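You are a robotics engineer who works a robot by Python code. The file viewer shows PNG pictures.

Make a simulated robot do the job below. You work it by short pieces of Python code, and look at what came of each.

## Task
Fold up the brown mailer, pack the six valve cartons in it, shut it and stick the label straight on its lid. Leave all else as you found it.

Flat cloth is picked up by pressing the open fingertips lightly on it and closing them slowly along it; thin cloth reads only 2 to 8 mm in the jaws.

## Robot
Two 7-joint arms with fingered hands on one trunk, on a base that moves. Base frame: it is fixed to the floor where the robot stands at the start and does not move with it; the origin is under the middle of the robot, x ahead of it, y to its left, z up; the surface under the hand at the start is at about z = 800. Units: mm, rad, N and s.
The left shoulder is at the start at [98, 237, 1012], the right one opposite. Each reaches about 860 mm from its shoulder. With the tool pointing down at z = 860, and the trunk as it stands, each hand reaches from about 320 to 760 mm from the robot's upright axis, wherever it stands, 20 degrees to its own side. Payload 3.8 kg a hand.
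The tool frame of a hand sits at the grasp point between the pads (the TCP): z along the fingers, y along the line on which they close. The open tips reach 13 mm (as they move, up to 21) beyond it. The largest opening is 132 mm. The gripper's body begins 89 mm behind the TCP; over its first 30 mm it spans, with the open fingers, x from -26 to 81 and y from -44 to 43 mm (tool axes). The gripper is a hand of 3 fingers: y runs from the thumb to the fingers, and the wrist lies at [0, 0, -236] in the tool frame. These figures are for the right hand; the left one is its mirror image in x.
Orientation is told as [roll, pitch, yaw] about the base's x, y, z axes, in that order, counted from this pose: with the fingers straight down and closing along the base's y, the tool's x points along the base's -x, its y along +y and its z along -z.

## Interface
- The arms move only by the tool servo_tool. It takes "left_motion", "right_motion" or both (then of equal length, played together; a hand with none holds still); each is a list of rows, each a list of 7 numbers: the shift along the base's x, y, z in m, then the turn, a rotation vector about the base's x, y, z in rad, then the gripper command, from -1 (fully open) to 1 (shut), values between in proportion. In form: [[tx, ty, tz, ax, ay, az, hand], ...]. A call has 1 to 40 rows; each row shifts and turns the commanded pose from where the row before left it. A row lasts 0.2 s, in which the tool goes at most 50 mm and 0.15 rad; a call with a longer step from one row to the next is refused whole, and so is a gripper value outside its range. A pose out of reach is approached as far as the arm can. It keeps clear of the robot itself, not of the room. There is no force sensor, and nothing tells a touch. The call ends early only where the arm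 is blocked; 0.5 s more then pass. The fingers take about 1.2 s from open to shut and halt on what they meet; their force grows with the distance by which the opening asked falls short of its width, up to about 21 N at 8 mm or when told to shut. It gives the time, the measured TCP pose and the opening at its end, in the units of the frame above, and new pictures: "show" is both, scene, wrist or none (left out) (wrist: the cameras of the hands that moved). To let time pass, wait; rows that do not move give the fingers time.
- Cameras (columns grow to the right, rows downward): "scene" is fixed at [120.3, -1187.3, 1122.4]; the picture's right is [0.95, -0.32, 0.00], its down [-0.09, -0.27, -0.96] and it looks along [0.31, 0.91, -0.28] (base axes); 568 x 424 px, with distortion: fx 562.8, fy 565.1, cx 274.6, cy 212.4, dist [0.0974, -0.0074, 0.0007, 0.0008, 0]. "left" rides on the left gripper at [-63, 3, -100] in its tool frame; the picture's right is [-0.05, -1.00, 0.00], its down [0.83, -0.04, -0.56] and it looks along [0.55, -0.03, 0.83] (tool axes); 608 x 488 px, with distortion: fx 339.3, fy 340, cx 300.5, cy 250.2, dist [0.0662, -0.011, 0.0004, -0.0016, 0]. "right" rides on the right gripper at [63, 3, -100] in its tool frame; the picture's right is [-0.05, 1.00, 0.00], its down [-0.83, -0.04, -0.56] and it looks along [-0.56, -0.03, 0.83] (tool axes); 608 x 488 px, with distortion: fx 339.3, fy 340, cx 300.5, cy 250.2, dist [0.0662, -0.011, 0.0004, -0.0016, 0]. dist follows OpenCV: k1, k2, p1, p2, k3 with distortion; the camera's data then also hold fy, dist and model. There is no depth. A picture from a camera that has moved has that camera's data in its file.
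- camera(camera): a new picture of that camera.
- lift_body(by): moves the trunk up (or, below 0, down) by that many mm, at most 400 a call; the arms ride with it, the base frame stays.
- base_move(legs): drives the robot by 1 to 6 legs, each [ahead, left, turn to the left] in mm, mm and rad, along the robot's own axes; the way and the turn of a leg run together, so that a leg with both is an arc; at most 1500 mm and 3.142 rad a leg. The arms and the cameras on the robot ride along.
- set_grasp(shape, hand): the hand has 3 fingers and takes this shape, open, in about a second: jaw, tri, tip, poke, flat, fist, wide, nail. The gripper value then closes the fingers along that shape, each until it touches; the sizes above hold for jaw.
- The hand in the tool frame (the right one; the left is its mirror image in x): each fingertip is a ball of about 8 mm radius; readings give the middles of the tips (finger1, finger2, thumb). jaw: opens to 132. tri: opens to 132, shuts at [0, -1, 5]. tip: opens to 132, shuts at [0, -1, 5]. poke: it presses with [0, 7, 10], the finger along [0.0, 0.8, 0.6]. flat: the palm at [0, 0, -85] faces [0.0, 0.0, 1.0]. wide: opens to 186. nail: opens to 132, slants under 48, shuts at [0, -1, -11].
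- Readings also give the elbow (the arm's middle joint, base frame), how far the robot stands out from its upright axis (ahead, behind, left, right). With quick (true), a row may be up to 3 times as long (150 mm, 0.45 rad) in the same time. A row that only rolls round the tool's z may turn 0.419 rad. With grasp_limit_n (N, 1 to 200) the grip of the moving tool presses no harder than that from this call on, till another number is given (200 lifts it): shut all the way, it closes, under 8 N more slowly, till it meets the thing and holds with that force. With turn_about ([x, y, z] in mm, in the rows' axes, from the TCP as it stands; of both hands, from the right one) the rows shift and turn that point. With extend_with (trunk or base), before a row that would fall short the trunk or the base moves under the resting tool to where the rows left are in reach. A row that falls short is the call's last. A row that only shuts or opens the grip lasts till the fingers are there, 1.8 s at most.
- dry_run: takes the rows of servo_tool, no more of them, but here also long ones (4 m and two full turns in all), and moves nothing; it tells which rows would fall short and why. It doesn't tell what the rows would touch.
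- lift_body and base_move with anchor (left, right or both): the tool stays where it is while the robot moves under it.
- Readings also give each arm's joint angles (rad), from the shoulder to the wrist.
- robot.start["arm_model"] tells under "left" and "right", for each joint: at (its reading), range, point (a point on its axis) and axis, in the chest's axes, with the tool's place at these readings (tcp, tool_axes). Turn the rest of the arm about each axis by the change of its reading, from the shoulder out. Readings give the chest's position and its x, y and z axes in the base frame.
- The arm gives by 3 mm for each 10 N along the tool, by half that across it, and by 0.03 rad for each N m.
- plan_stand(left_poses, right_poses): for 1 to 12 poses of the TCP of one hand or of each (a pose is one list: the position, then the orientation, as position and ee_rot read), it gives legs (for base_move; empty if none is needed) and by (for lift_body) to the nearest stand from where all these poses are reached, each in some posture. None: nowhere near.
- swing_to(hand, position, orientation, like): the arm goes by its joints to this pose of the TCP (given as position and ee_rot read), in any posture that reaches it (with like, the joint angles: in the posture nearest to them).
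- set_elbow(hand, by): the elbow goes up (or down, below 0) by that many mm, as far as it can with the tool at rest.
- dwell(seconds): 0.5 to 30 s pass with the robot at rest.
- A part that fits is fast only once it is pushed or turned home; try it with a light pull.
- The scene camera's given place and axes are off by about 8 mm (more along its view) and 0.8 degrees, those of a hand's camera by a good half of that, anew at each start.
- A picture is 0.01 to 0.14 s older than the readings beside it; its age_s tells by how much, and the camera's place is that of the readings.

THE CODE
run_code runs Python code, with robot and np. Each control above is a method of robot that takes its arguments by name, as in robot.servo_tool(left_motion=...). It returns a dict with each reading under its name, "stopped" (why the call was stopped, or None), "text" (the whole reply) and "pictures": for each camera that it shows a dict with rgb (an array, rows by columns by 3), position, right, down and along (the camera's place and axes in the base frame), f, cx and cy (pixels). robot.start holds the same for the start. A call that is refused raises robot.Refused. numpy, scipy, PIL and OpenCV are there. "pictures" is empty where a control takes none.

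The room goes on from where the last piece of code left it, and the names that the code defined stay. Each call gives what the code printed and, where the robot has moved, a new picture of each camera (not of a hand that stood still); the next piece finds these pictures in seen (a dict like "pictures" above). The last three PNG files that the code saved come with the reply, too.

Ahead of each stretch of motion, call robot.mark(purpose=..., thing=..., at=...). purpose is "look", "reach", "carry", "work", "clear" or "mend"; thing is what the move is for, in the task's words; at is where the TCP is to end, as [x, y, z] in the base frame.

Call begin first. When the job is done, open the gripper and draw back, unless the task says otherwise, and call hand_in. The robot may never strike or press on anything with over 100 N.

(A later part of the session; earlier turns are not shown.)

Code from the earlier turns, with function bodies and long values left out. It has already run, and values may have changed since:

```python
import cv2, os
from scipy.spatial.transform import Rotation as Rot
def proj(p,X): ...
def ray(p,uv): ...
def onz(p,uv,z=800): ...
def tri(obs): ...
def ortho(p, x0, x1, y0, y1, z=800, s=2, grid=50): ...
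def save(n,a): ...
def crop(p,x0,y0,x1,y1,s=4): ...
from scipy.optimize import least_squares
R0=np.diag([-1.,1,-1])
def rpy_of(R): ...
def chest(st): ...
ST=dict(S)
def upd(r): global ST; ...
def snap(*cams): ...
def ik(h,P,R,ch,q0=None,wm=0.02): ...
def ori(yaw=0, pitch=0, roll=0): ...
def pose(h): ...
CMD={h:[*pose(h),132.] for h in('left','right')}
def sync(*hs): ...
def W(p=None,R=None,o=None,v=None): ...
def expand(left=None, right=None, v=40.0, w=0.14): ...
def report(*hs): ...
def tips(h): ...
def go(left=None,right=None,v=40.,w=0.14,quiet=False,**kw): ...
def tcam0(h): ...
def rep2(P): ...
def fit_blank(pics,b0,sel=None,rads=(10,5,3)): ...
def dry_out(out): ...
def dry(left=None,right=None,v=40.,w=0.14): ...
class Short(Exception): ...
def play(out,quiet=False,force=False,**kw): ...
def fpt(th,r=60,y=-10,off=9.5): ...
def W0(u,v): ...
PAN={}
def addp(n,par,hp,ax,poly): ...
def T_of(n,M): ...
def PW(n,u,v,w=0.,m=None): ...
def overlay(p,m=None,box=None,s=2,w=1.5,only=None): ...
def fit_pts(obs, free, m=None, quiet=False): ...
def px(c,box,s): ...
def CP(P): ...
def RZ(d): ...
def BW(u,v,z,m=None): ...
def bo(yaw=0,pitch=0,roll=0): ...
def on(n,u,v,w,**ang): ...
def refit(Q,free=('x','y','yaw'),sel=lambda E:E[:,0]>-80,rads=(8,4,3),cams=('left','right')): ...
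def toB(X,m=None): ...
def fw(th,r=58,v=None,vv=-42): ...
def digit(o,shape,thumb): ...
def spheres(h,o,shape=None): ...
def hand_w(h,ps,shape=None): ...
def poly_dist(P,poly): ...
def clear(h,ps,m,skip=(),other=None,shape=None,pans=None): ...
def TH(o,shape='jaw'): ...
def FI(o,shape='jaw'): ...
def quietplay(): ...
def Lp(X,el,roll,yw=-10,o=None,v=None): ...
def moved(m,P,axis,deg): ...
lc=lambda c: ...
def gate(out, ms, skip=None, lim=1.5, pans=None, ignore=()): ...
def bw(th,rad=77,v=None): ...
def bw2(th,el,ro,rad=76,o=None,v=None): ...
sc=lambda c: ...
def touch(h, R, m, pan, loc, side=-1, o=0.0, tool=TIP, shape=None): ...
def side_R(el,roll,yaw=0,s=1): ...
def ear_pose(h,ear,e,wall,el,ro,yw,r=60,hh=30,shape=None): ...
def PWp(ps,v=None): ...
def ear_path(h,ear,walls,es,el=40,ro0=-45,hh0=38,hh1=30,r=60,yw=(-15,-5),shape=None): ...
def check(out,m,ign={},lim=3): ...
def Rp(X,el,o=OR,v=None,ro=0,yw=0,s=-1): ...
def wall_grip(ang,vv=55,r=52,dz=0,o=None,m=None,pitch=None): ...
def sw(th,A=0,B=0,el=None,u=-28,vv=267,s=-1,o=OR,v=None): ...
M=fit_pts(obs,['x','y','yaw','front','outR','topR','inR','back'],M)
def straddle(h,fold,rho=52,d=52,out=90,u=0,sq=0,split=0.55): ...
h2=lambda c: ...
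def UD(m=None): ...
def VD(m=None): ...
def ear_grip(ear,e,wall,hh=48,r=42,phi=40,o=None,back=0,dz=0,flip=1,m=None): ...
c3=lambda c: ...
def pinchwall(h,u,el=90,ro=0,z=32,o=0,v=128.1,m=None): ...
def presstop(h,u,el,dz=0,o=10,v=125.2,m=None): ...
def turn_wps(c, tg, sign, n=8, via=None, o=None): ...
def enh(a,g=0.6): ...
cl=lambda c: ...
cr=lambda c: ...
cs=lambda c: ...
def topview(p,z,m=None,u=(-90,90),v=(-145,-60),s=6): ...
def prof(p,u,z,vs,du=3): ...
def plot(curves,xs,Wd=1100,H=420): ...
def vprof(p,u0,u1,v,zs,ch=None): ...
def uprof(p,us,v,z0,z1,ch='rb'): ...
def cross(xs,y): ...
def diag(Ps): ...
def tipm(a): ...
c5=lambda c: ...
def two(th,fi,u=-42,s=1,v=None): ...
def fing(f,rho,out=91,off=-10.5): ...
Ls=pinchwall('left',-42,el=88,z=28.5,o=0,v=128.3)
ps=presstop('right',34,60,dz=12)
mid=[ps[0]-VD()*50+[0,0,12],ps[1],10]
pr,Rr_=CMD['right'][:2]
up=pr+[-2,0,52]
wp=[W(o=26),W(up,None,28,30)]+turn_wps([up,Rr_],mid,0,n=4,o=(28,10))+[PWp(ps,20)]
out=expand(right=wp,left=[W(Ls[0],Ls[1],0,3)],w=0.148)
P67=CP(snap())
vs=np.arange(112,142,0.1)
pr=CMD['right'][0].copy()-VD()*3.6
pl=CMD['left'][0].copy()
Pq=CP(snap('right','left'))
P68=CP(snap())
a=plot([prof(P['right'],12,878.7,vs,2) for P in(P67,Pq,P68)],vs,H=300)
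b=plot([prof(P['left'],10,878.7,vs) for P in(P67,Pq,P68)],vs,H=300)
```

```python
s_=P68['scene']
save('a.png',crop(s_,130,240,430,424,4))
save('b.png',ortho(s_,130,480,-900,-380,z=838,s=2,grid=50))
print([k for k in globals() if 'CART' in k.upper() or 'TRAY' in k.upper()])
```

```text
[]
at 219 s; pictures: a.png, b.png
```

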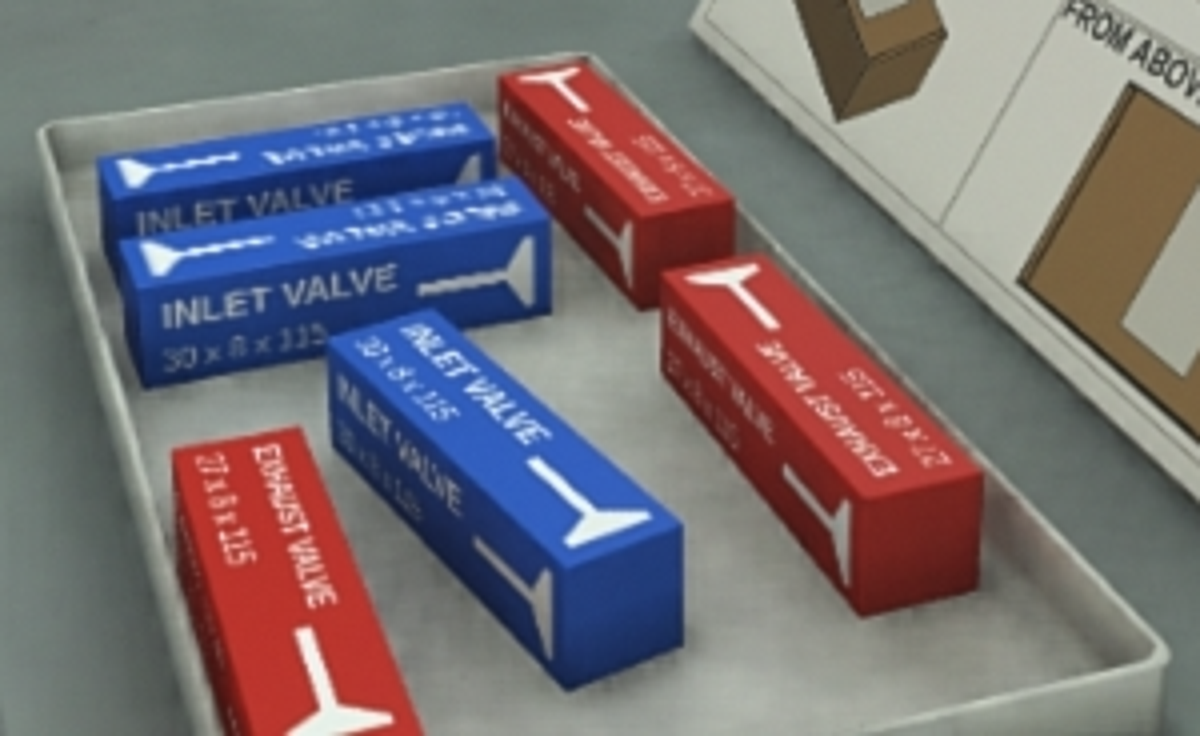

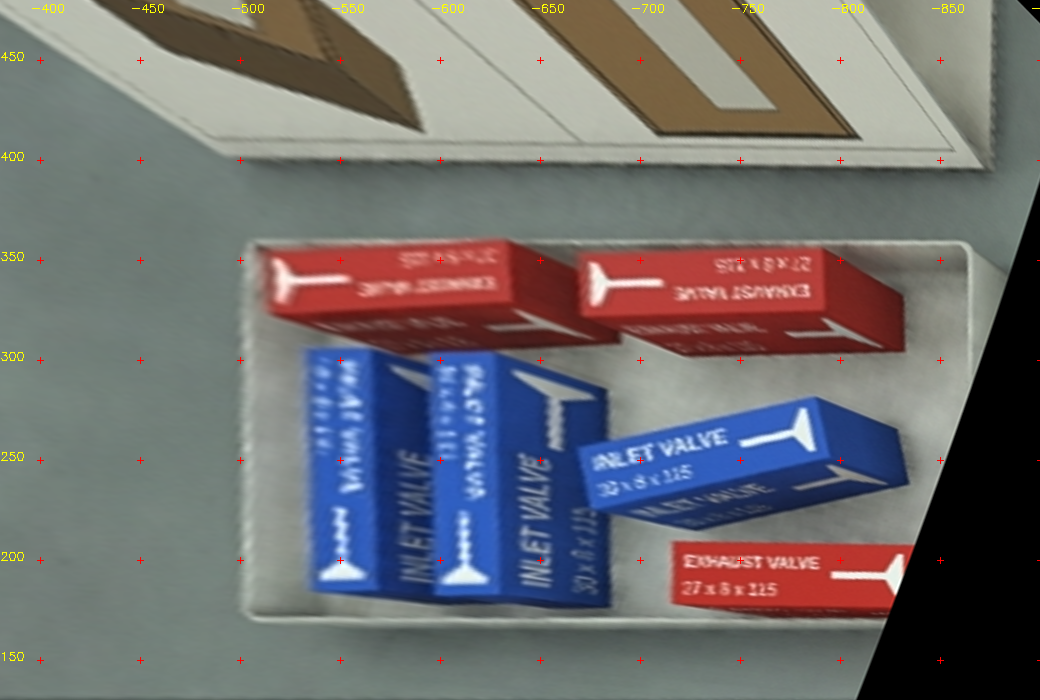

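```python
c4=lambda c:px(c,(130,240),4)
# corner = (along, across, up) signs; yaw 0: long side along x
CO={'B1':(0,[((-1,1,1),(97,157)),((1,1,1),(467,101)),((1,-1,1),(496,139)),((-1,-1,1),(110,193))]),
'B2':(0,[((-1,1,1),(120,241)),((1,1,1),(516,175)),((1,-1,1),(551,213)),((-1,-1,1),(138,286)),((-1,-1,0),(145,388)),((1,-1,0),(552,313))]),
'B3':(100,[((1,1,1),(328,337)),((1,-1,1),(432,309)),((-1,-1,1),(683,524)),((-1,1,1),(567,570)),((-1,1,0),(570,690)),((-1,-1,0),(684,646)),((1,1,0),(331,432))]),
'R1':(90,[((1,1,1),(498,75)),((1,-1,1),(587,56)),((-1,-1,1),(736,198)),((-1,1,1),(640,220)),((-1,1,0),(642,310))]),
'R2':(90,[((1,1,1),(660,272)),((1,-1,1),(765,254)),((-1,-1,1),(983,470)),((-1,1,1),(862,499)),((-1,1,0),(862,617)),((-1,-1,0),(978,588)),((1,1,0),(662,368))]),
'R3':(90,[((1,1,1),(172,448)),((1,-1,1),(302,426))])}
def corner(c,sg,D,z0): return np.array([c[0],c[1],z0])+RZ(c[2])@np.array([sg[0]*D[0]/2,sg[1]*D[1]/2,sg[2]*D[2]])
def f(v,z0):
    r=[]
    for i,(k,(y0,pts)) in enumerate(CO.items()):
        for sg,uv in pts: r+=list(proj(s_,corner(v[3+3*i:6+3*i],sg,v[:3],z0))-c4(uv))
    c=v[-3:]
    for sy,uv in((-1,(423,730)),(1,(226,730))):
        a,b_=corner(c,(1,sy,1),v[:3],z0)-s_['position'],corner(c,(-1,sy,1),v[:3],z0)-s_['position'];n=np.cross(a,b_);r.append(ray(s_,c4(uv))[0]@n/np.linalg.norm(n)*s_['f'])
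    return np.array(r)
for z0 in(800,803):
    x0=[122,33,33,245,-550,0,245,-610,0,252,-735,100,340,-570,90,338,-730,90,193,-780,90]
    so=least_squares(f,x0,args=(z0,),loss='soft_l1');print(z0,so.x[:3].round(1),so.x[3:].reshape(6,3).round(1).tolist(),np.abs(so.fun).max().round(1))
DIM=so.x[:3].copy();CART={k:so.x[3+3*i:6+3*i].copy() for i,k in enumerate(CO)}
print('tray rim',[onz(s_,c4(uv),z).round() for uv in((40,130),(590,52),(1168,657)) for z in(825,830)], 'tray foot',onz(s_,c4((1160,736)),800))
print(ST['robot x, y, heading'],ST['chest position'],ST['stands out'],ST['trunk travel left (down, up)'])
```

```text
800 [124.5  32.2  31.4] [[248.7, -534.4, 0.0], [246.9, -597.9, 1.5], [257.4, -720.9, 102.2], [347.8, -559.2, 92.6], [344.6, -719.8, 91.1], [194.2, -766.8, 88.2]] 4.0
803 [123.4  31.9  31.1] [[247.4, -540.6, 0.0], [245.6, -603.4, 1.5], [256.0, -725.4, 102.2], [345.6, -565.1, 92.6], [342.5, -724.3, 91.1], [193.5, -770.9, 88.2]] 4.0
tray rim [array([[ 173., -476.,  825.]]), array([[ 172., -488.,  830.]]), array([[ 371., -473.,  825.]]), array([[ 367., -486.,  830.]]), array([[ 369., -849.,  825.]]), array([[ 365., -855.,  830.]])] tray foot [[ 372.616662   -842.33879331  800.        ]]
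[-108.4, 38.2, 0.002] [-112.9, 38.6, 1169.4] [520.0, 280.0, 487.0, 325.0] [-465.0, 16.0]
at 219 s; pictures: none, as the robot has not moved
```

```python
def pl6(p,R): return [float(x) for x in p]+[float(x) for x in rpy_of(R)]
GY={'B1':0,'B2':1.5,'B3':-77.8,'R1':-87.4,'R2':-88.9,'R3':-91.8}
for sgn in(0,180):
    poses=[pl6([*CART[k][:2],835],ori(GY[k]+(sgn if k[0]=='R' or k=='B3' else 0))) for k in CART]+[pl6(BW(8,v,z),bo(0)) for v in(-59,60) for z in(835,925)]
    t=robot.plan_stand(right_poses=poses);print(sgn,{k:v for k,v in t.items() if k in('legs','by')} if isinstance(t,dict) else t)
print(robot.start['arm_model']['right'])
```

```text
0 {'legs': [[150.0, -75.0, 0.0]], 'by': 0.0}
180 {'legs': [[150.0, -75.0, 0.0]], 'by': 0.0}
{'at': [1.77221, 1.09327, -0.65485, 2.16805, 1.79053, -1.99823, -0.06737], 'range': [[-1.15192, 2.96706], [-0.40143, 2.56563], [-2.56563, 2.56563], [0.03491, 2.51327], [-2.86234, 2.86234], [-2.00713, 2.00713], [-3.00197, 3.00197]], 'point': [[20.0, -173.9, 0.0], [40.0, -235.7, 23.4], [106.5, -297.5, 56.7], [269.5, -422.2, 155.2], [274.9, -340.3, 211.8], [241.3, -156.5, 289.6], [270.3, -156.5, 242.8]], 'axis': [[0.0, -0.9553, 0.2955], [0.2, -0.2895, -0.936], [0.6873, -0.6394, 0.3446], [-0.6756, -0.3885, 0.6266], [-0.166, 0.9082, 0.3842], [0.8483, -0.0671, 0.5253], [0.5264, -0.0005, -0.8502]], 'slides': [False, False, False, False, False, False, False], 'tcp': [365.7, -156.6, 88.6], 'tool_axes': [[-0.8502, -0.0002, -0.5264], [0.0001, 1.0, -0.0006], [0.5264, -0.0005, -0.8502]]}
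at 219 s; pictures: scene
```

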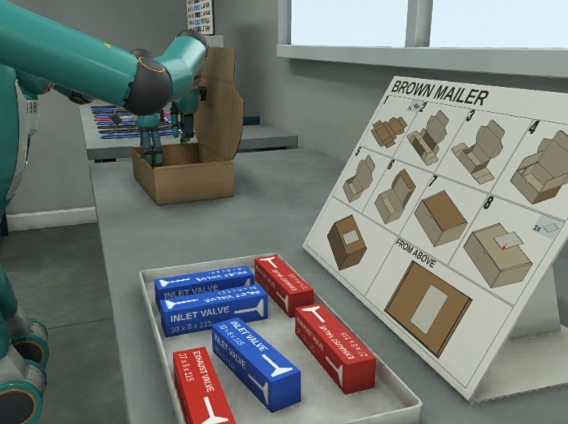

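```python
ch0=chest(ST)
def reach(h,p,R,dx,dy,q0s):
    ch=(ch0[0]+[dx,dy,0],ch0[1]);best=None
    for q0 in q0s:
        q,e,er,mg,el=ik(h,np.array(p,float),R,ch,q0)
        sc_=(e+er*200>3,-mg)
        if best is None or sc_<best[0]:best=(sc_,q,e+er*200,mg)
    return best[1],best[2],best[3]
qR=[[1.2,0.8,-1.1,1.9,1.24,-1.6,-0.44],[0.8,1.2,-1.0,1.2,1.3,-1.4,1.0],[0.8,1.2,-1.0,1.2,1.3,-1.4,-1.5]]
T={k:([*CART[k][:2],835],ori(GY[k])) for k in CART}
T.update({k+'f':([*CART[k][:2],835],ori(GY[k]+180)) for k in('R2','R3')})
T.update({'boxL':(BW(8,60,835),bo(0)),'boxLup':(BW(8,60,935),bo(0)),'boxR':(BW(8,-60,835),bo(0))})
for dx,dy in((70,-180),(100,-120),(100,-160),(100,-200),(130,-140)):
    o={k:reach('right',*T[k],dx,dy,qR) for k in T}
    print(dx,dy,{k:(round(v[1]),round(v[0][3],2),round(v[0][6],1)) for k,v in o.items()})
```

```text
70 -180 {'B1': (0, np.float64(2.25), np.float64(-0.8)), 'B2': (0, np.float64(2.09), np.float64(-1.1)), 'B3': (0, np.float64(1.7), np.float64(-0.2)), 'R1': (0, np.float64(1.9), np.float64(0.5)), 'R2': (0, np.float64(1.47), np.float64(-0.0)), 'R3': (0, np.float64(1.68), np.float64(-0.1)), 'R2f': (0, np.float64(1.47), np.float64(3.0)), 'R3f': (0, np.float64(1.71), np.float64(2.8)), 'boxL': (0, np.float64(0.71), np.float64(-0.3)), 'boxLup': (0, np.float64(0.83), np.float64(-0.2)), 'boxR': (0, np.float64(1.39), np.float64(-0.1))}
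100 -120 {'B1': (0, np.float64(2.16), np.float64(-1.1)), 'B2': (0, np.float64(2.0), np.float64(-1.4)), 'B3': (0, np.float64(1.54), np.float64(-0.4)), 'R1': (0, np.float64(1.86), np.float64(0.3)), 'R2': (0, np.float64(1.32), np.float64(-0.2)), 'R3': (0, np.float64(1.48), np.float64(-0.3)), 'R2f': (0, np.float64(1.34), np.float64(2.9)), 'R3f': (0, np.float64(1.48), np.float64(2.8)), 'boxL': (0, np.float64(1.25), np.float64(-0.0)), 'boxLup': (0, np.float64(1.33), np.float64(0.0)), 'boxR': (0, np.float64(1.71), np.float64(0.1))}
100 -160 {'B1': (0, np.float64(2.26), np.float64(-0.9)), 'B2': (0, np.float64(2.11), np.float64(-1.2)), 'B3': (0, np.float64(1.7), np.float64(-0.2)), 'R1': (0, np.float64(1.96), np.float64(0.5)), 'R2': (0, np.float64(1.49), np.float64(-0.1)), 'R3': (0, np.float64(1.7), np.float64(-0.4)), 'R2f': (0, np.float64(1.51), np.float64(3.0)), 'R3f': (0, np.float64(1.7), np.float64(2.7)), 'boxL': (0, np.float64(1.02), np.float64(-0.1)), 'boxLup': (0, np.float64(1.11), np.float64(-0.1)), 'boxR': (0, np.float64(1.57), np.float64(0.1))}
100 -200 {'B1': (0, np.float64(2.36), np.float64(-0.7)), 'B2': (0, np.float64(2.21), np.float64(-1.0)), 'B3': (0, np.float64(1.84), np.float64(-0.1)), 'R1': (0, np.float64(2.04), np.float64(0.6)), 'R2': (0, np.float64(1.63), np.float64(0.1)), 'R3': (0, np.float64(1.86), np.float64(-0.2)), 'R2f': (10, np.float64(1.66), np.float64(-3.0)), 'R3f': (0, np.float64(1.85), np.float64(2.8)), 'boxL': (0, np.float64(0.69), np.float64(-0.2)), 'boxLup': (0, np.float64(0.82), np.float64(-0.2)), 'boxR': (0, np.float64(1.41), np.float64(0.0))}
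130 -140 {'B1': (0, np.float64(2.29), np.float64(-1.0)), 'B2': (0, np.float64(2.12), np.float64(-1.3)), 'B3': (0, np.float64(1.69), np.float64(-0.3)), 'R1': (0, np.float64(2.0), np.float64(0.4)), 'R2': (0, np.float64(1.49), np.float64(-0.1)), 'R3': (0, np.float64(1.67), np.float64(-0.6)), 'R2f': (0, np.float64(1.53), np.float64(3.0)), 'R3f': (0, np.float64(1.67), np.float64(2.5)), 'boxL': (0, np.float64(1.25), np.float64(0.1)), 'boxLup': (0, np.float64(1.32), np.float64(0.1)), 'boxR': (0, np.float64(1.73), np.float64(0.2))}
at 219 s; pictures: none, as the robot has not moved
```

```python
M.update(y=55.5,yaw=4.0,x=324,front=87,back=89)
pl,Rl=CMD['left'][:2];pr,Rr_=CMD['right'][:2]
Lup=[pl+[0,0,75],Rl,30];Lw=[np.array([215,450,975.]),bo(100),30]
Rw=[np.array([150,-425,965.]),ori(0),52]
tl=turn_wps(Lup,Lw,0,n=4,via=[260,300,965]);tr=turn_wps([pr+[0,-60,25],Rr_],Rw,0,n=4,via=[300,-150,975],o=(14,52))
out=expand(left=[W(pl+[0,0,25]),PWp(Lup)]+tl,right=[W(pr+[0,-25,12]),W(pr+[0,-60,25])]+tr,v=48,w=0.148);print(len(out['left']))
check(out,M,lim=6)
robot.mark(purpose='clear',thing='folded mailer',at=Rw[0].tolist())
play(out)
robot.mark(purpose='reach',thing='first valve carton',at=[240,-545,965])
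r_=upd(robot.base_move(legs=[[90,-120,0]]));print(r_.get('stopped'),ST['robot x, y, heading'])
sync();report()
P69=CP(snap())
def draw_carts(p,s=2,box=None,cs=None,z0=803):
    H,Wd=p['rgb'].shape[:2];box=box or(0,0,Wd,H);o=crop(p,*box,s).copy()
    for k,c in(cs or CART).items():
        P=np.array([corner(c,sg,DIM,z0) for sg in((1,1,1),(1,-1,1),(-1,-1,1),(-1,1,1))])
        for a,b_ in zip(P,np.roll(P,-1,0)):
            uv=(proj(p,np.linspace(a,b_,10))-box[:2]+0.5)*s-0.5
            for c_,d in zip(uv,uv[1:]):
                if np.isfinite(c_).all() and np.isfinite(d).all(): cv2.line(o,tuple((c_*8).astype(int)),tuple((d*8).astype(int)),(255,255,0),1,cv2.LINE_AA,3)
    return o
save('a.png',draw_carts(P69['right']))
```

```text
17
clearance [(8.9, 'left', 0, 'inL', 'f2tip'), (8.9, 'left', 1, 'inL', 'f2tip'), (19.1, 'left', 2, 'topL', 'f2tip')]
left pos [217.8 451.3 974.5] err [ 2.8  1.3 -0.5] rot err [ 0.1  0.1 -0.4] open 30.0 tips [[-12.0, 23.1, 5.7], [11.5, 23.4, 4.9], [0.1, -23.2, 3.2]] 
    q [0.578, 1.955, -0.454, 2.152, -1.297, 1.307, 0.799] elb [-43.4, 581.9, 1282.5] t 223.5
right pos [ 151.  -425.7  962.3] err [ 1.  -0.7 -2.7] rot err [0.1 0.3 0.1] open 51.9 tips [[11.5, 34.0, 5.6], [-12.5, 33.7, 5.1], [0.0, -36.1, 4.6]] 
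    q [0.543, 2.342, -0.801, 2.239, 2.049, -0.899, -1.354] elb [-89.7, -451.7, 1374.3] t 223.5
None [-16.8, -84.5, 0.004]
left pos [307.7 331.1 973.3] err [0. 0. 0.] rot err [0. 0. 0.] open 30.0 tips [[-12.0, 23.1, 5.7], [11.5, 23.4, 4.9], [0.1, -23.2, 3.2]] 
    q [0.578, 1.953, -0.454, 2.154, -1.297, 1.309, 0.801] elb [45.2, 461.7, 1281.0] t 225.6
right pos [ 244.4 -547.5  960.9] err [0. 0. 0.] rot err [0. 0. 0.] open 51.9 tips [[11.5, 34.0, 5.6], [-12.5, 33.7, 5.1], [0.0, -36.1, 4.6]] 
    q [0.543, 2.34, -0.799, 2.241, 2.047, -0.901, -1.353] elb [3.6, -571.1, 1370.8] t 225.6
at 226 s; pictures: scene, right, left, a.png
```

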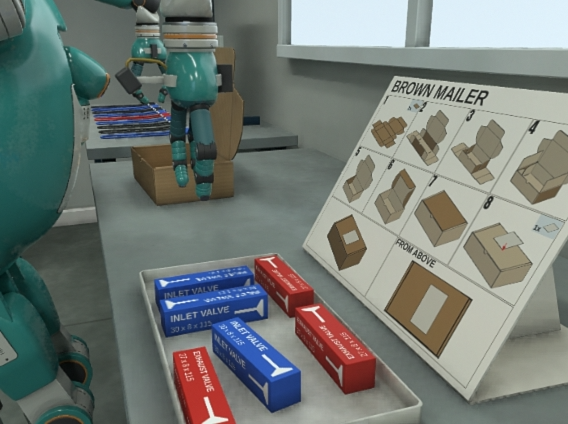

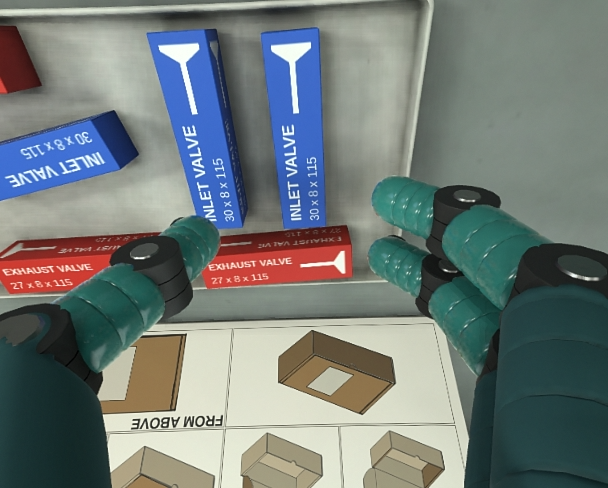

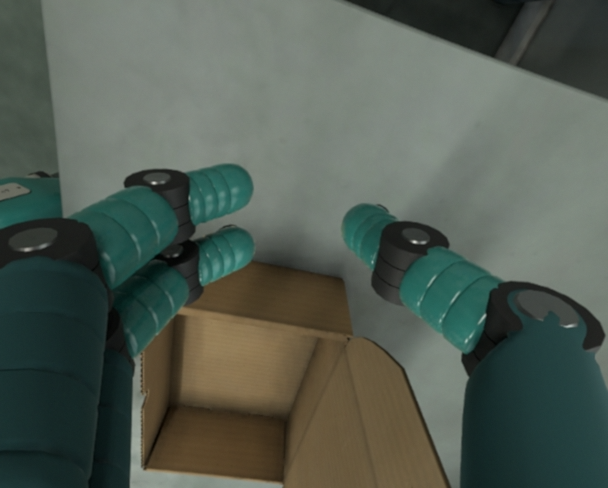

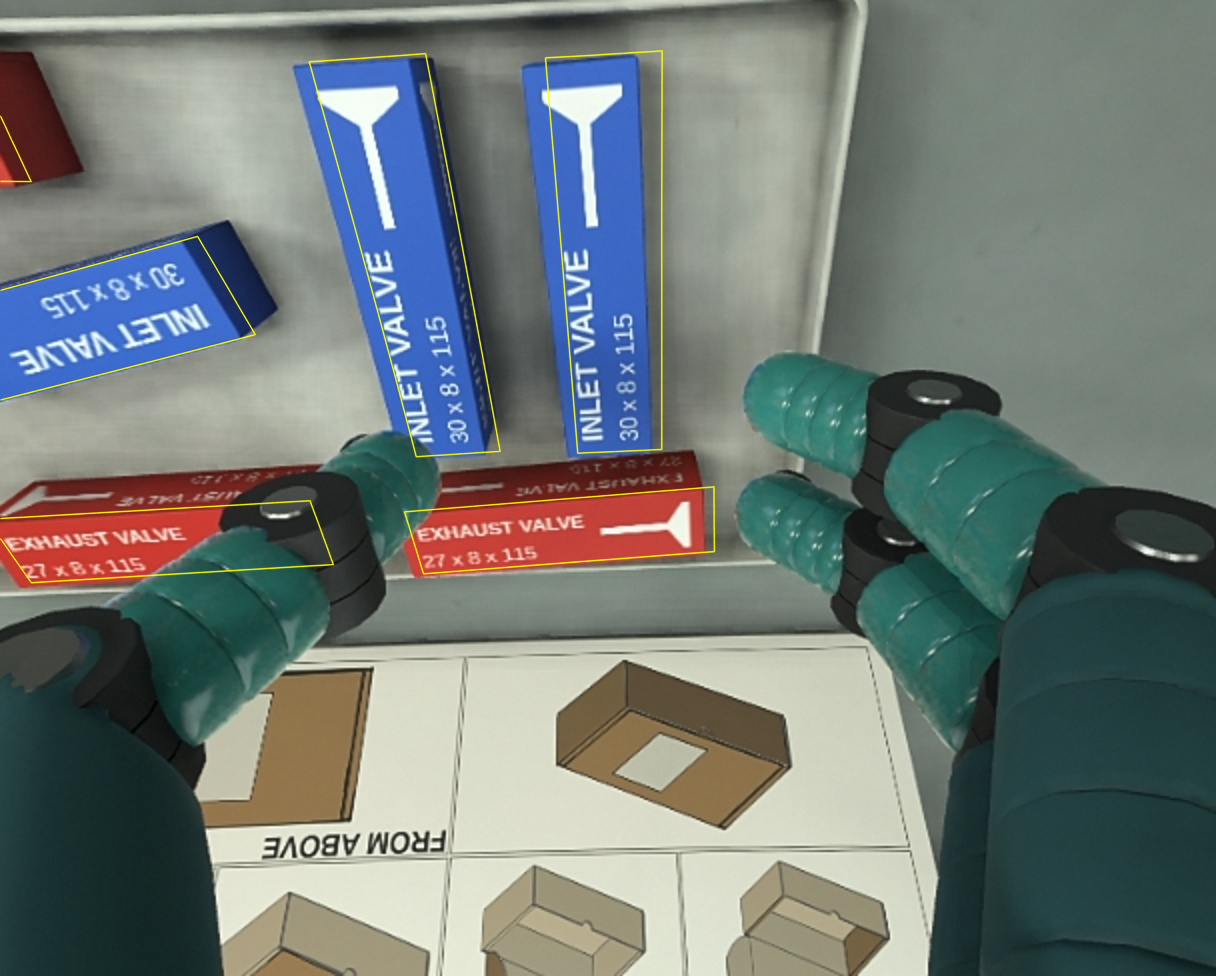

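```python
r,l,s_=P69['right'],P69['left'],P69['scene']
CO2={'B1':[((-1,-1,1),(523,65)),((-1,1,1),(637,56)),((1,1,1),(652,453)),((1,-1,1),(567,457))],
'B2':[((-1,-1,1),(293,66)),((-1,1,1),(409,58)),((1,1,1),(487,455)),((-1,1,0),(433,55))],
'B3':[((1,1,1),(197,237)),((1,-1,1),(252,335)),((1,1,0),(230,220)),((1,-1,0),(277,308))],
'R1':[((1,1,1),(703,489)),((1,-1,1),(704,553)),((-1,-1,1),(412,577)),((1,1,0),(694,451))],
'R2':[((-1,-1,1),(16,587)),((-1,1,0),(24,482))],
'R3':[((1,1,0),(33,51)),((1,-1,0),(83,171)),((1,-1,1),(14,186))]}
def f(v):
    D,z0,off=v[:3],v[3],v[4:7];res=[]
    for i,k in enumerate(CO):
        c=v[7+3*i:10+3*i]
        for sg,uv in CO[k][1]: res+=list((proj(s_,corner(c,sg,D,z0)+off)-c4(uv))*0.7)
        for sg,uv in CO2[k]: res+=list(proj(r,corner(c,sg,D,z0))-h2(uv))
    for sy,uv in((-1,(423,730)),(1,(226,730))):
        a,b_=corner(c,(1,sy,1),D,z0)+off-s_['position'],corner(c,(-1,sy,1),D,z0)+off-s_['position'];n=np.cross(a,b_);res.append(ray(s_,c4(uv))[0]@n/np.linalg.norm(n)*s_['f'])
    return np.r_[res,off*0.3,(z0-802.5)*0.7]
so=least_squares(f,np.r_[DIM,802.5,0,0,0,np.concatenate(list(CART.values()))],loss='soft_l1');v=so.x
print(v[:7].round(1),v[7:].reshape(6,3).round(1).tolist(),np.abs(so.fun).max().round(1))
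DIM=v[:3].copy();Z0=v[3];OFF=v[4:7].copy();CART={k:v[7+3*i:10+3*i].copy() for i,k in enumerate(CO)}
s2={**s_,'position':s_['position']-OFF}
print('tray near-left corner',tri([(r,h2((862,2))),(s2,c4((40,128)))]))
for z in(822,826,830): print(z,'far rim R',[onz(r,h2(uv),z)[0].round(1) for uv in((760,560),(380,582))],'scene',[onz(s2,c4(uv),z)[0].round(1) for uv in((740,212),(1160,640),(1000,478))])
print('board foot',onz(r,h2((600,636)),800))
obs=[(l,'outL',(83,206.8,-1.5),(351,336)),(l,'outL',(83,131.2,-1.5),(343,278)),(l,'front',(-156.6,-128.5,0),(144,467)),(l,'floor',(-79.7,-123,1.5),(174,405)),(l,'floor',(79.7,-123,1.5),(287,418)),(l,'front',(-146,0,0),(146,394)),(l,'outL',(-83,206.8,-1.5),(83,206.8,-1.5),(200,309))]
m=fit_pts(obs,['x','y','yaw','front']);M.update(m)
save('b.png',overlay(l,s=2));save('a.png',draw_carts(r,z0=Z0))
```

```text
[123.8  31.9  30.4 804.3  -1.1   3.5  -0.2] [[248.7, -545.7, 1.2], [246.6, -607.9, 1.3], [256.8, -728.6, 102.3], [346.3, -569.6, 92.8], [343.0, -729.7, 91.2], [193.9, -775.3, 87.7]] 5.2
tray near-left corner (array([ 176.83893678, -468.06698152,  821.11895063]), [array([ 0.9, -3.8]), array([ 1.2, -0.1])])
822 far rim R [array([ 374. , -480.2,  822. ]), array([ 377.8, -650.6,  822. ])] scene [array([ 373. , -614.6,  822. ]), array([ 374.3, -842.9,  822. ]), array([ 373.7, -775.1,  822. ])]
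826 far rim R [array([ 370.8, -481.2,  826. ]), array([ 374.6, -648.8,  826. ])] scene [array([ 369.6, -622.4,  826. ]), array([ 370.9, -847.7,  826. ]), array([ 370.3, -780.8,  826. ])]
830 far rim R [array([ 367.6, -482.3,  830. ]), array([ 371.3, -647. ,  830. ])] scene [array([ 366.3, -630.2,  830. ]), array([ 367.5, -852.5,  830. ]), array([ 366.9, -786.5,  830. ])]
board foot [[ 438.18647392 -554.54457411  800.        ]]
{'x': 323.8, 'y': 54.2, 'yaw': 4.8, 'front': 86.2} res [ 0.8 -1.  -0.4 -0.5 -0.8  1.9 -2.8 -0.   1.7  1.   0.7 -1.1 -1.6]
at 226 s; pictures: b.png, a.png
```

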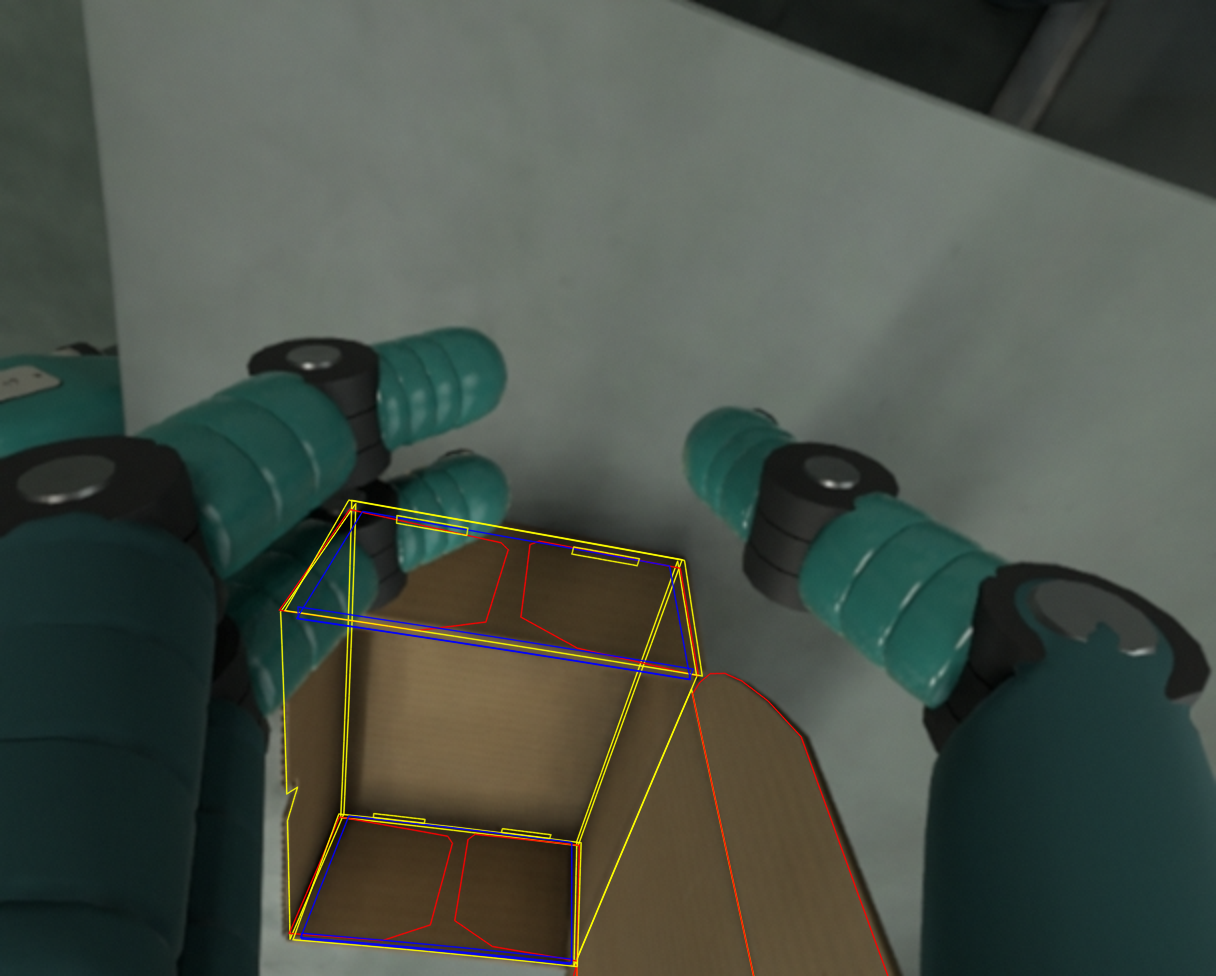

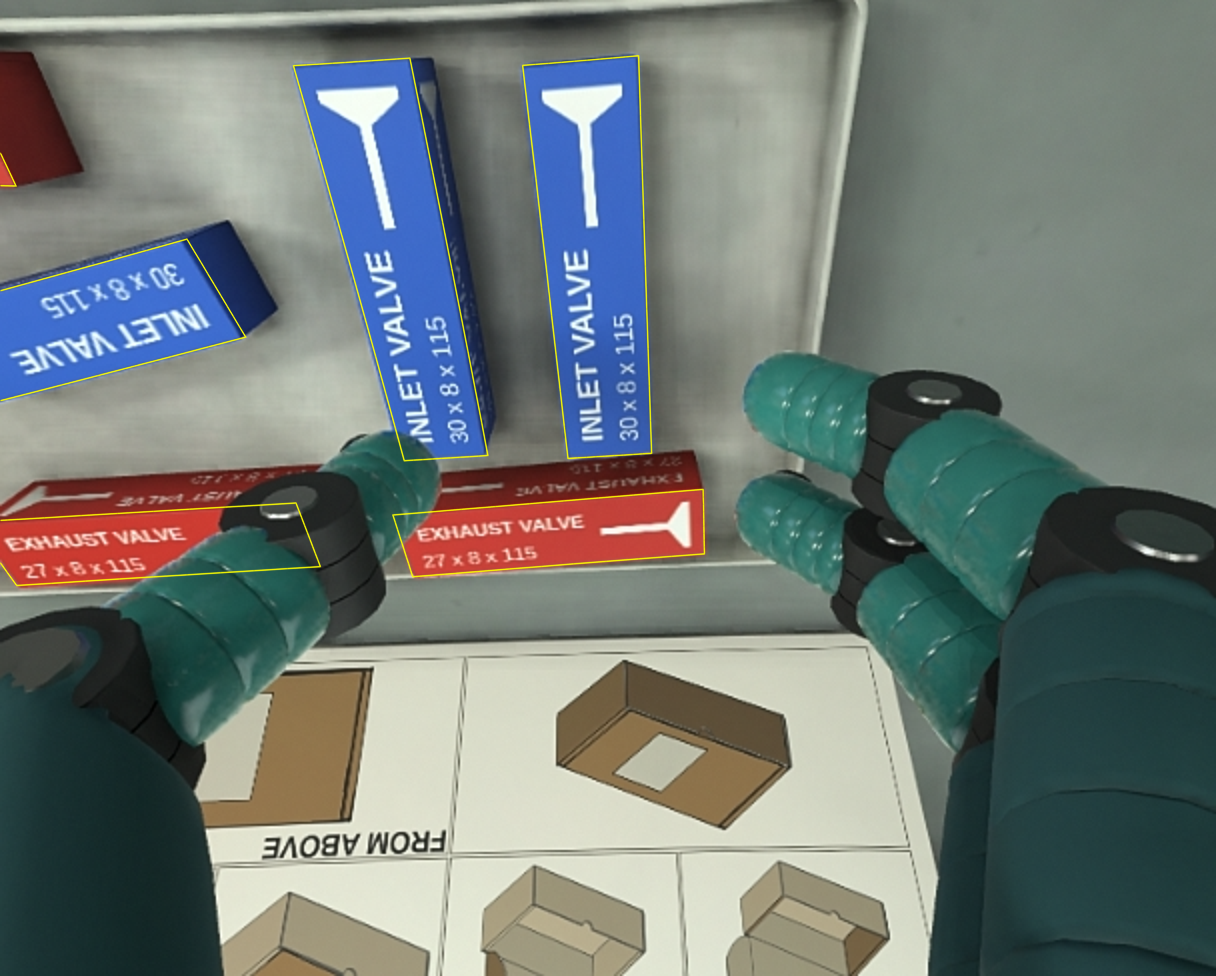

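```python
from scipy.interpolate import BSpline
def spline(h,ctrl,v=46.,w=0.145,slow=(14,14),c=None):
    # ctrl: control poses (p,R,o); smooth path from the present command, slower near both ends
    c=c or CMD[h];cs=[list(c)]
    for x in ctrl: cs.append([cs[-1][0] if x[0] is None else np.array(x[0],float),cs[-1][1] if x[1] is None else x[1],cs[-1][2] if x[2] is None else x[2]])
    n=len(cs);k=min(2,n-1);kn=np.r_[[0]*k,np.linspace(0,1,n-k+1),[1]*k];t=np.linspace(0,1,1500)
    X=BSpline(kn,np.array([[*x[0],x[2],i] for i,x in enumerate(cs)]),k)(t)
    def rot(a):
        i=min(int(a),n-2);return Rot.from_rotvec(Rot.from_matrix(cs[i+1][1]@cs[i][1].T).as_rotvec()*(a-i)).as_matrix()@cs[i][1]
    ang=np.r_[0,np.cumsum([np.linalg.norm(Rot.from_matrix(cs[i+1][1]@cs[i][1].T).as_rotvec()) for i in range(n-1)])]
    ds=np.linalg.norm(np.diff(X[:,:3],axis=0),axis=1);sl=np.cumsum(ds);L=sl[-1]
    vm=np.minimum(v,np.minimum(np.sqrt(slow[0]**2+30*sl),np.sqrt(slow[1]**2+22*(L-sl))))
    T=np.r_[0,np.cumsum(np.maximum(ds/vm,np.abs(np.diff(np.interp(X[:,4],np.arange(n),ang)))/w)+1e-9)];N=int(np.ceil(T[-1]))
    out=[]
    for j in range(1,N+1):
        x=[np.interp(T[-1]*j/N,T,X[:,d]) for d in range(5)];out.append([np.array(x[:3]),rot(x[4]),x[3]])
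    return out
def box_pts(ps,rel):
    # points on the held carton; rel=(R,t) carton in the tool frame
    g=np.array([[a*DIM[0]/2,b*DIM[1]/2,c*DIM[2]/2] for a in np.linspace(-1,1,7) for b in(-1,0,1) for c in(-1,1)]);return (g@rel[0].T+rel[1])@ps[1].T+ps[0]
def load_clear(rows,rel,m,pans=('lid','wingR','wingL','front','back','outR','topR','inR','inL','topL')):
    res=[]
    for i,ps in enumerate(rows):
        X=box_pts(ps,rel)
        for n in pans:
            R,t=T_of(n,m);res.append((round(float(poly_dist((X-t)@R,PAN[n][3]).min()),1),i,n))
    return sorted(res)[:2]
TOPZ=835.
def grasp_pose(k,depth,o,flip=None,dy=0):
    c=CART[k];yw=c[2] if c[2]<45 else c[2]-180
    R=ori(yw);return [np.array([c[0],c[1],TOPZ-depth+4.6])+R[:,1]*dy,R,o]
def take(k,depth,lim=10):
    go(right=[W(o=0)],quiet=True,grasp_limit_n=lim)
    p,R=pose('right');c=CART[k];t=np.mean([np.mean(ST['right_fingertips'][:2],0),ST['right_fingertips'][2]],0)
    print('opening',ST['right_opening'],'tips',ST['right_fingertips'],'pos',p)
    return (R.T@ori(c[2] if c[2]<45 else c[2]-180)@R0.T,np.array([R[:,0]@([c[0],c[1],0]-p*[1,1,0]),t[1],p[2]-(TOPZ-DIM[2]/2)]))
DIM[2]=31.6
g=grasp_pose('B1',11,46,dy=1.5)
robot.mark(purpose='reach',thing='first inlet valve carton',at=g[0].round().tolist())
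play({'right':spline('right',[[g[0]+[0,0,50],g[1],46],g],slow=(25,9))})
rel=take('B1',11);print(rel[1])
e=[BW(8,-54,928),bo(0),0]
rows=spline('right',[[g[0]+[0,0,85],g[1],0],[BW(-20,-260,950),bo(-2),0],[BW(4,-75,945),bo(0),0],e],slow=(16,16))
print(len(rows),load_clear(rows,rel,M));check({'right':rows},M,lim=6)
robot.mark(purpose='carry',thing='first inlet valve carton',at=BW(8,-54,829).round().tolist())
play({'right':rows})
P70=CP(snap());save('a.png',overlay(P70['right'],s=2));save('b.png',overlay(P70['left'],s=2))
```

```text
right pos [ 245. -542.  830.] err [-3.7  2.2  1.4] rot err [-0.3 -0.  -0.1] open 46.3 tips [[11.9, 31.3, 4.9], [-11.5, 30.0, 4.7], [-0.1, -32.1, 3.6]] 
    q [0.326, 1.967, -0.778, 2.19, 1.539, -0.82, -1.038] elb [46.4, -630.7, 1273.5] t 227.5
opening 29.6 tips [[12.9, 20.4, 5.0], [-12.3, 20.0, 5.1], [-1.0, -25.3, 4.1]] pos [ 245.1 -541.9  829.7]
[-3.51859274 -2.55       10.5       ]
15 [(9.3, 14, 'lid'), (12.9, 13, 'lid')]
clearance [(37.9, 'right', 0, 'table', 'f1tip'), (53.0, 'right', 12, 'topR', 'thtip'), (54.8, 'right', 11, 'outR', 'f1tip')]
right pos [337.3   5.3 930.4] err [1.  4.2 2.4] rot err [-0.4 -0.1 -0.1] open 29.2 tips [[12.9, 20.4, 5.0], [-12.3, 20.0, 5.1], [-1.0, -25.3, 4.1]] 
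    q [1.62, 0.325, -1.176, 1.705, 1.436, -1.688, 0.031] elb [343.8, -290.2, 1134.9] t 232.7
at 233 s; pictures: scene, right, a.png, b.png
```

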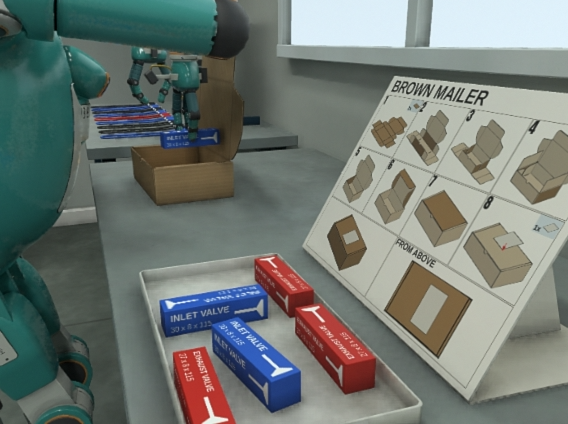

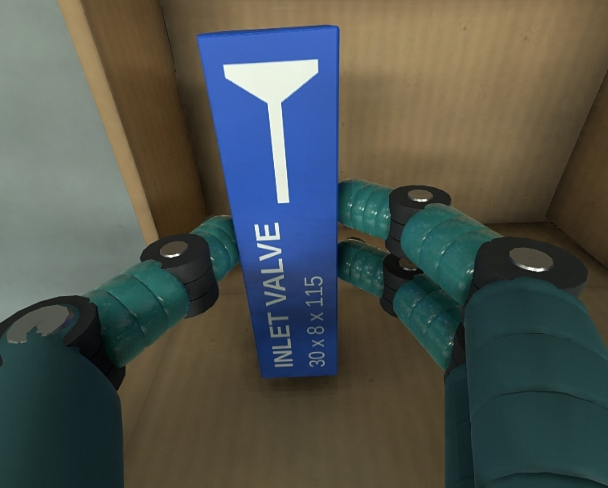

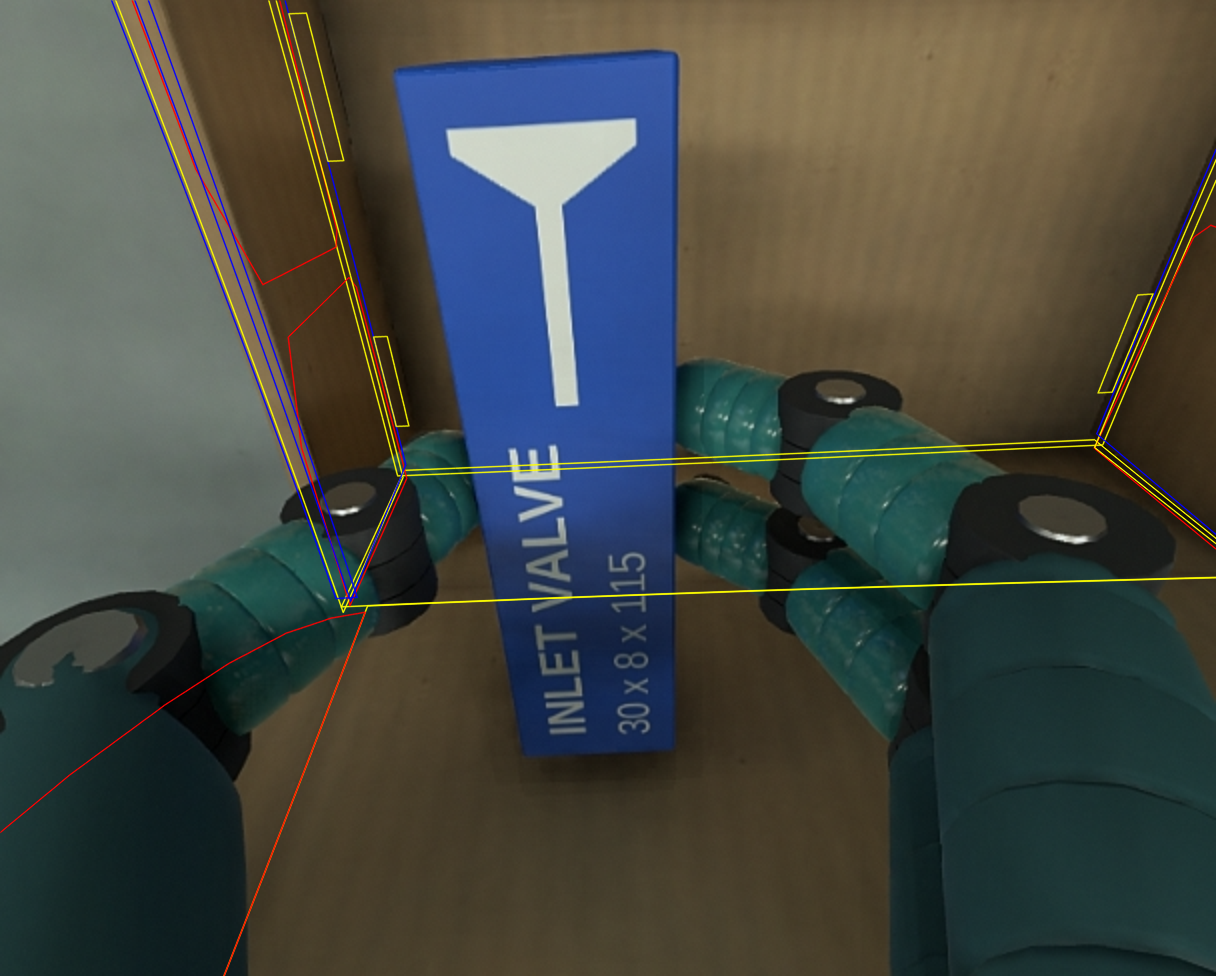

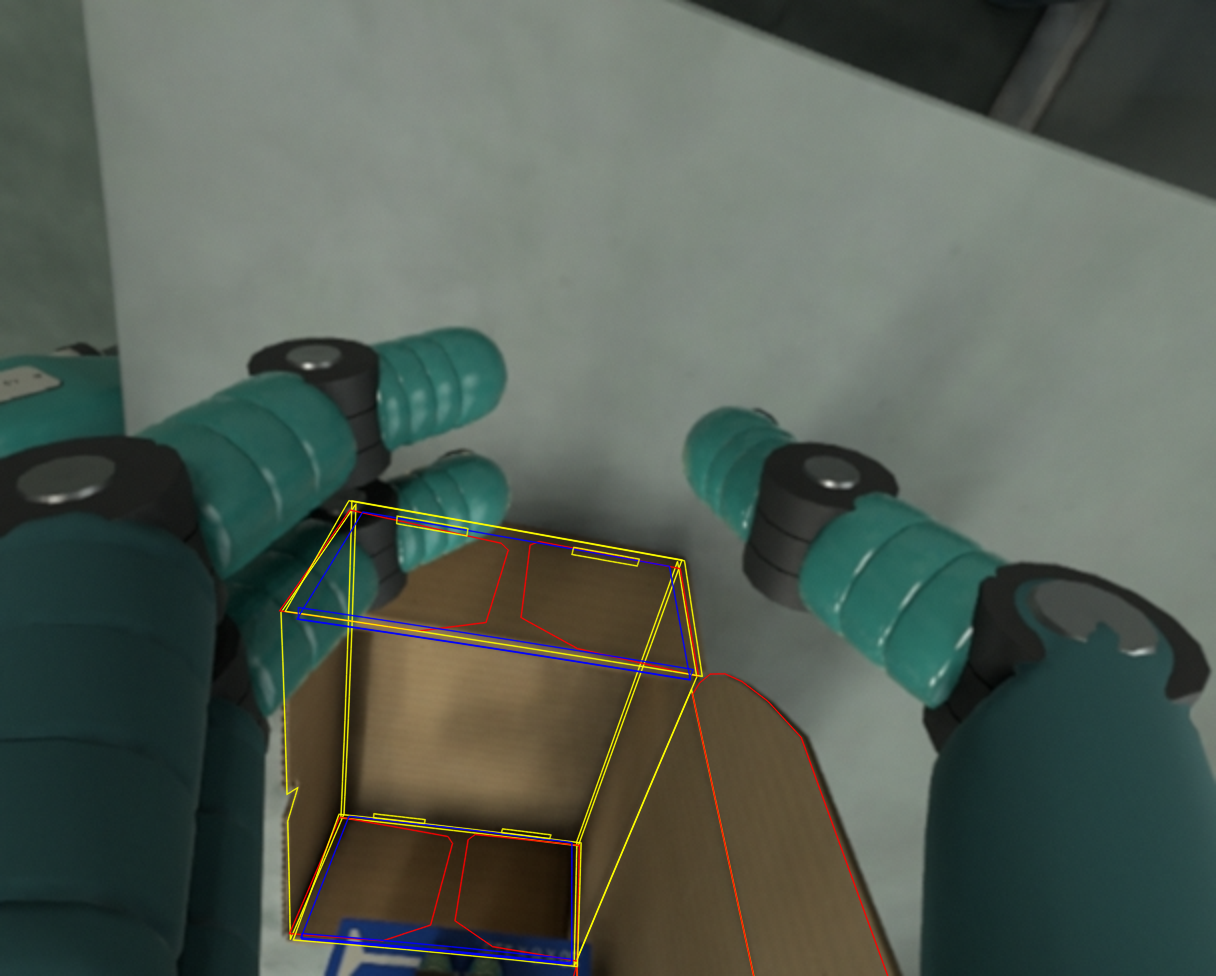

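```python
def fit_held(p,pts,rel):
    # pts: top corners: near-right(-y), near-left, far-right, far-left (pixels)
    P,R=pose('right');sg=[(-1,-1),(-1,1),(1,-1),(1,1)];G=np.array([[a*(DIM[0]/2-0.5),b*(DIM[1]/2-0.3),DIM[2]/2] for a,b in sg])
    def f(v):
        Rr=Rot.from_rotvec(v[3:]).as_matrix()@rel[0];return np.r_[(proj(p,(G@Rr.T+v[:3])@R.T+P)-pts).ravel(),v[3]*30]
    so=least_squares(f,np.r_[rel[1],0,0,0]);v=so.x;print('held',v[:3].round(1),np.degrees(v[3:]).round(1),'res',np.abs(so.fun).max().round(1))
    return Rot.from_rotvec(v[3:]).as_matrix()@rel[0],v[:3]
rel2=fit_held(P70['right'],np.array([h2(c) for c in((394,70),(679,51),(524,755),(675,749))]),rel)
def errR(): return pose('right')[0]-CMD['right'][0]
def tcp_for(rel,u,v,zb,R):
    # TCP that puts the carton's middle at (u,v) and its bottom at height zb
    return BW(u,v,zb+DIM[2]/2)-R@rel[1]
R_=bo(0);e=errR()
tg=tcp_for(rel,8,-56,803.3,R_);print(toB(tg),clear('right',[tg,R_,42],M)[:3])
```

```text
held [-1.5 -2.1  9.7] [ 0.3  0.7 -0.2] res 1.1
[  4.48140726 -53.45        29.6       ] [('inR', (3.9, 'th1')), ('topR', (4.1, 'th1')), ('outR', (10.1, 'th1'))]
at 233 s; pictures: none, as the robot has not moved
```

```python
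E_TRAY=np.array([-3.7,2.2,1.4]);E_BOX=errR()
def leave_and_reach(k,depth,o,dy=0,hold=0):
    g=grasp_pose(k,depth,o,dy=dy);g[0]=g[0]-E_TRAY+[0,0,hold];p,R=CMD['right'][:2];b=toB(p)
    mid=Rot.from_rotvec(Rot.from_matrix(g[1]@R.T).as_rotvec()*0.45).as_matrix()@R
    rows=spline('right',[[[p[0],p[1],905],R,None],[BW(0,b[1]-45,935),R,o],[[285,-330,945],mid,o],[g[0]*[1,1,0]+[0,0,915],g[1],o],[g[0]+[0,0,25],g[1],o],g],slow=(14,9))
    check({'right':rows[3:]},M,lim=5);robot.mark(purpose='reach',thing='next valve carton',at=(g[0]+E_TRAY).round().tolist());play({'right':rows});return g
def carry(rel,v,z=926,u=7):
    p,R=CMD['right'][:2];R_=bo(0)@Rot.from_rotvec([0,0,0]).as_matrix();e=tcp_for(rel,u,v,0,R_)-E_BOX;e[2]=z
    mid=Rot.from_rotvec(Rot.from_matrix(R_@R.T).as_rotvec()*0.6).as_matrix()@R
    rows=spline('right',[[p+[0,0,85],R,0],[[285,-330,948],mid,0],[BW(-8,-150,945),R_,0],[e+[0,0,14]-VD()*15,R_,0],[e,R_,0]],slow=(16,16))
    lc=load_clear(rows,rel,M);print(len(rows),lc);assert lc[0][0]>5;check({'right':rows},M,lim=6)
    robot.mark(purpose='carry',thing='valve carton',at=BW(u,v,832).round().tolist());play({'right':rows})
rel=((rel[0]),(rel[1]+rel2[1])/2)
tg=tcp_for(rel,8,-53.5,803.6,R_)
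robot.mark(purpose='carry',thing='first inlet valve carton',at=tg.round().tolist())
play({'right':spline('right',[[tg-E_BOX+[0,0,60],R_,0],[tg-E_BOX,R_,0]],slow=(20,6))});print(toB(pose('right')[0]))
robot.mark(purpose='clear',thing='first inlet valve carton',at=(tg+[0,0,80]).round().tolist())
go(right=[W(o=42)],quiet=True)
g=leave_and_reach('B2',11,48)
rel=take('B2',11);print(rel[1])
carry(rel,52)
P71=CP(snap());save('a.png',overlay(P71['right'],s=2));save('b.png',overlay(P71['left'],s=2))
```

```text
right pos [332.4   1.9 828.1] err [-0.2  2.4  1. ] rot err [-0.1 -0.1  0. ] open 29.2 tips [[12.9, 20.4, 5.0], [-12.3, 20.0, 5.1], [-1.0, -25.3, 4.1]] 
    q [1.478, 0.29, -1.33, 1.665, 1.269, -1.541, 0.009] elb [331.3, -295.5, 1082.3] t 234.0
[  4.15095999 -52.85443479  28.1       ]
clearance [(13.9, 'right', 15, 'table', 'f1tip'), (28.0, 'right', 14, 'table', 'f1tip'), (44.4, 'right', 1, 'outR', 'f1tip')]
right pos [ 249.1 -607.9  826.4] err [-1.2  2.2 -0.8] rot err [-0.3  0.1  0.1] open 48.4 tips [[12.2, 31.6, 4.7], [-11.8, 31.6, 4.4], [0.1, -33.1, 4.0]] 
    q [0.759, 1.981, -1.283, 2.009, 1.686, -0.785, -1.349] elb [36.6, -628.9, 1271.6] t 239.8
opening 28.7 tips [[12.1, 20.8, 5.3], [-11.5, 22.6, 4.3], [-0.6, -21.6, 3.7]] pos [ 249.  -607.4  826.6]
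[2.38495142 0.05       7.4       ]
19 [(15.1, 18, 'lid'), (16.6, 17, 'lid')]
clearance [(36.3, 'right', 0, 'table', 'f1tip'), (52.3, 'right', 13, 'topR', 'f1tip'), (55.6, 'right', 18, 'lid', 'f2tip')]
right pos [326.1 106.4 927.6] err [-1.8  3.8  1.6] rot err [0.1 0.1 0.1] open 28.6 tips [[12.1, 20.8, 5.3], [-11.5, 22.6, 4.3], [-0.6, -21.6, 3.7]] 
    q [1.733, 0.031, -1.192, 1.351, 1.424, -1.648, -0.009] elb [322.1, -191.2, 1147.0] t 245.7
at 246 s; pictures: scene, right, a.png, b.png
```

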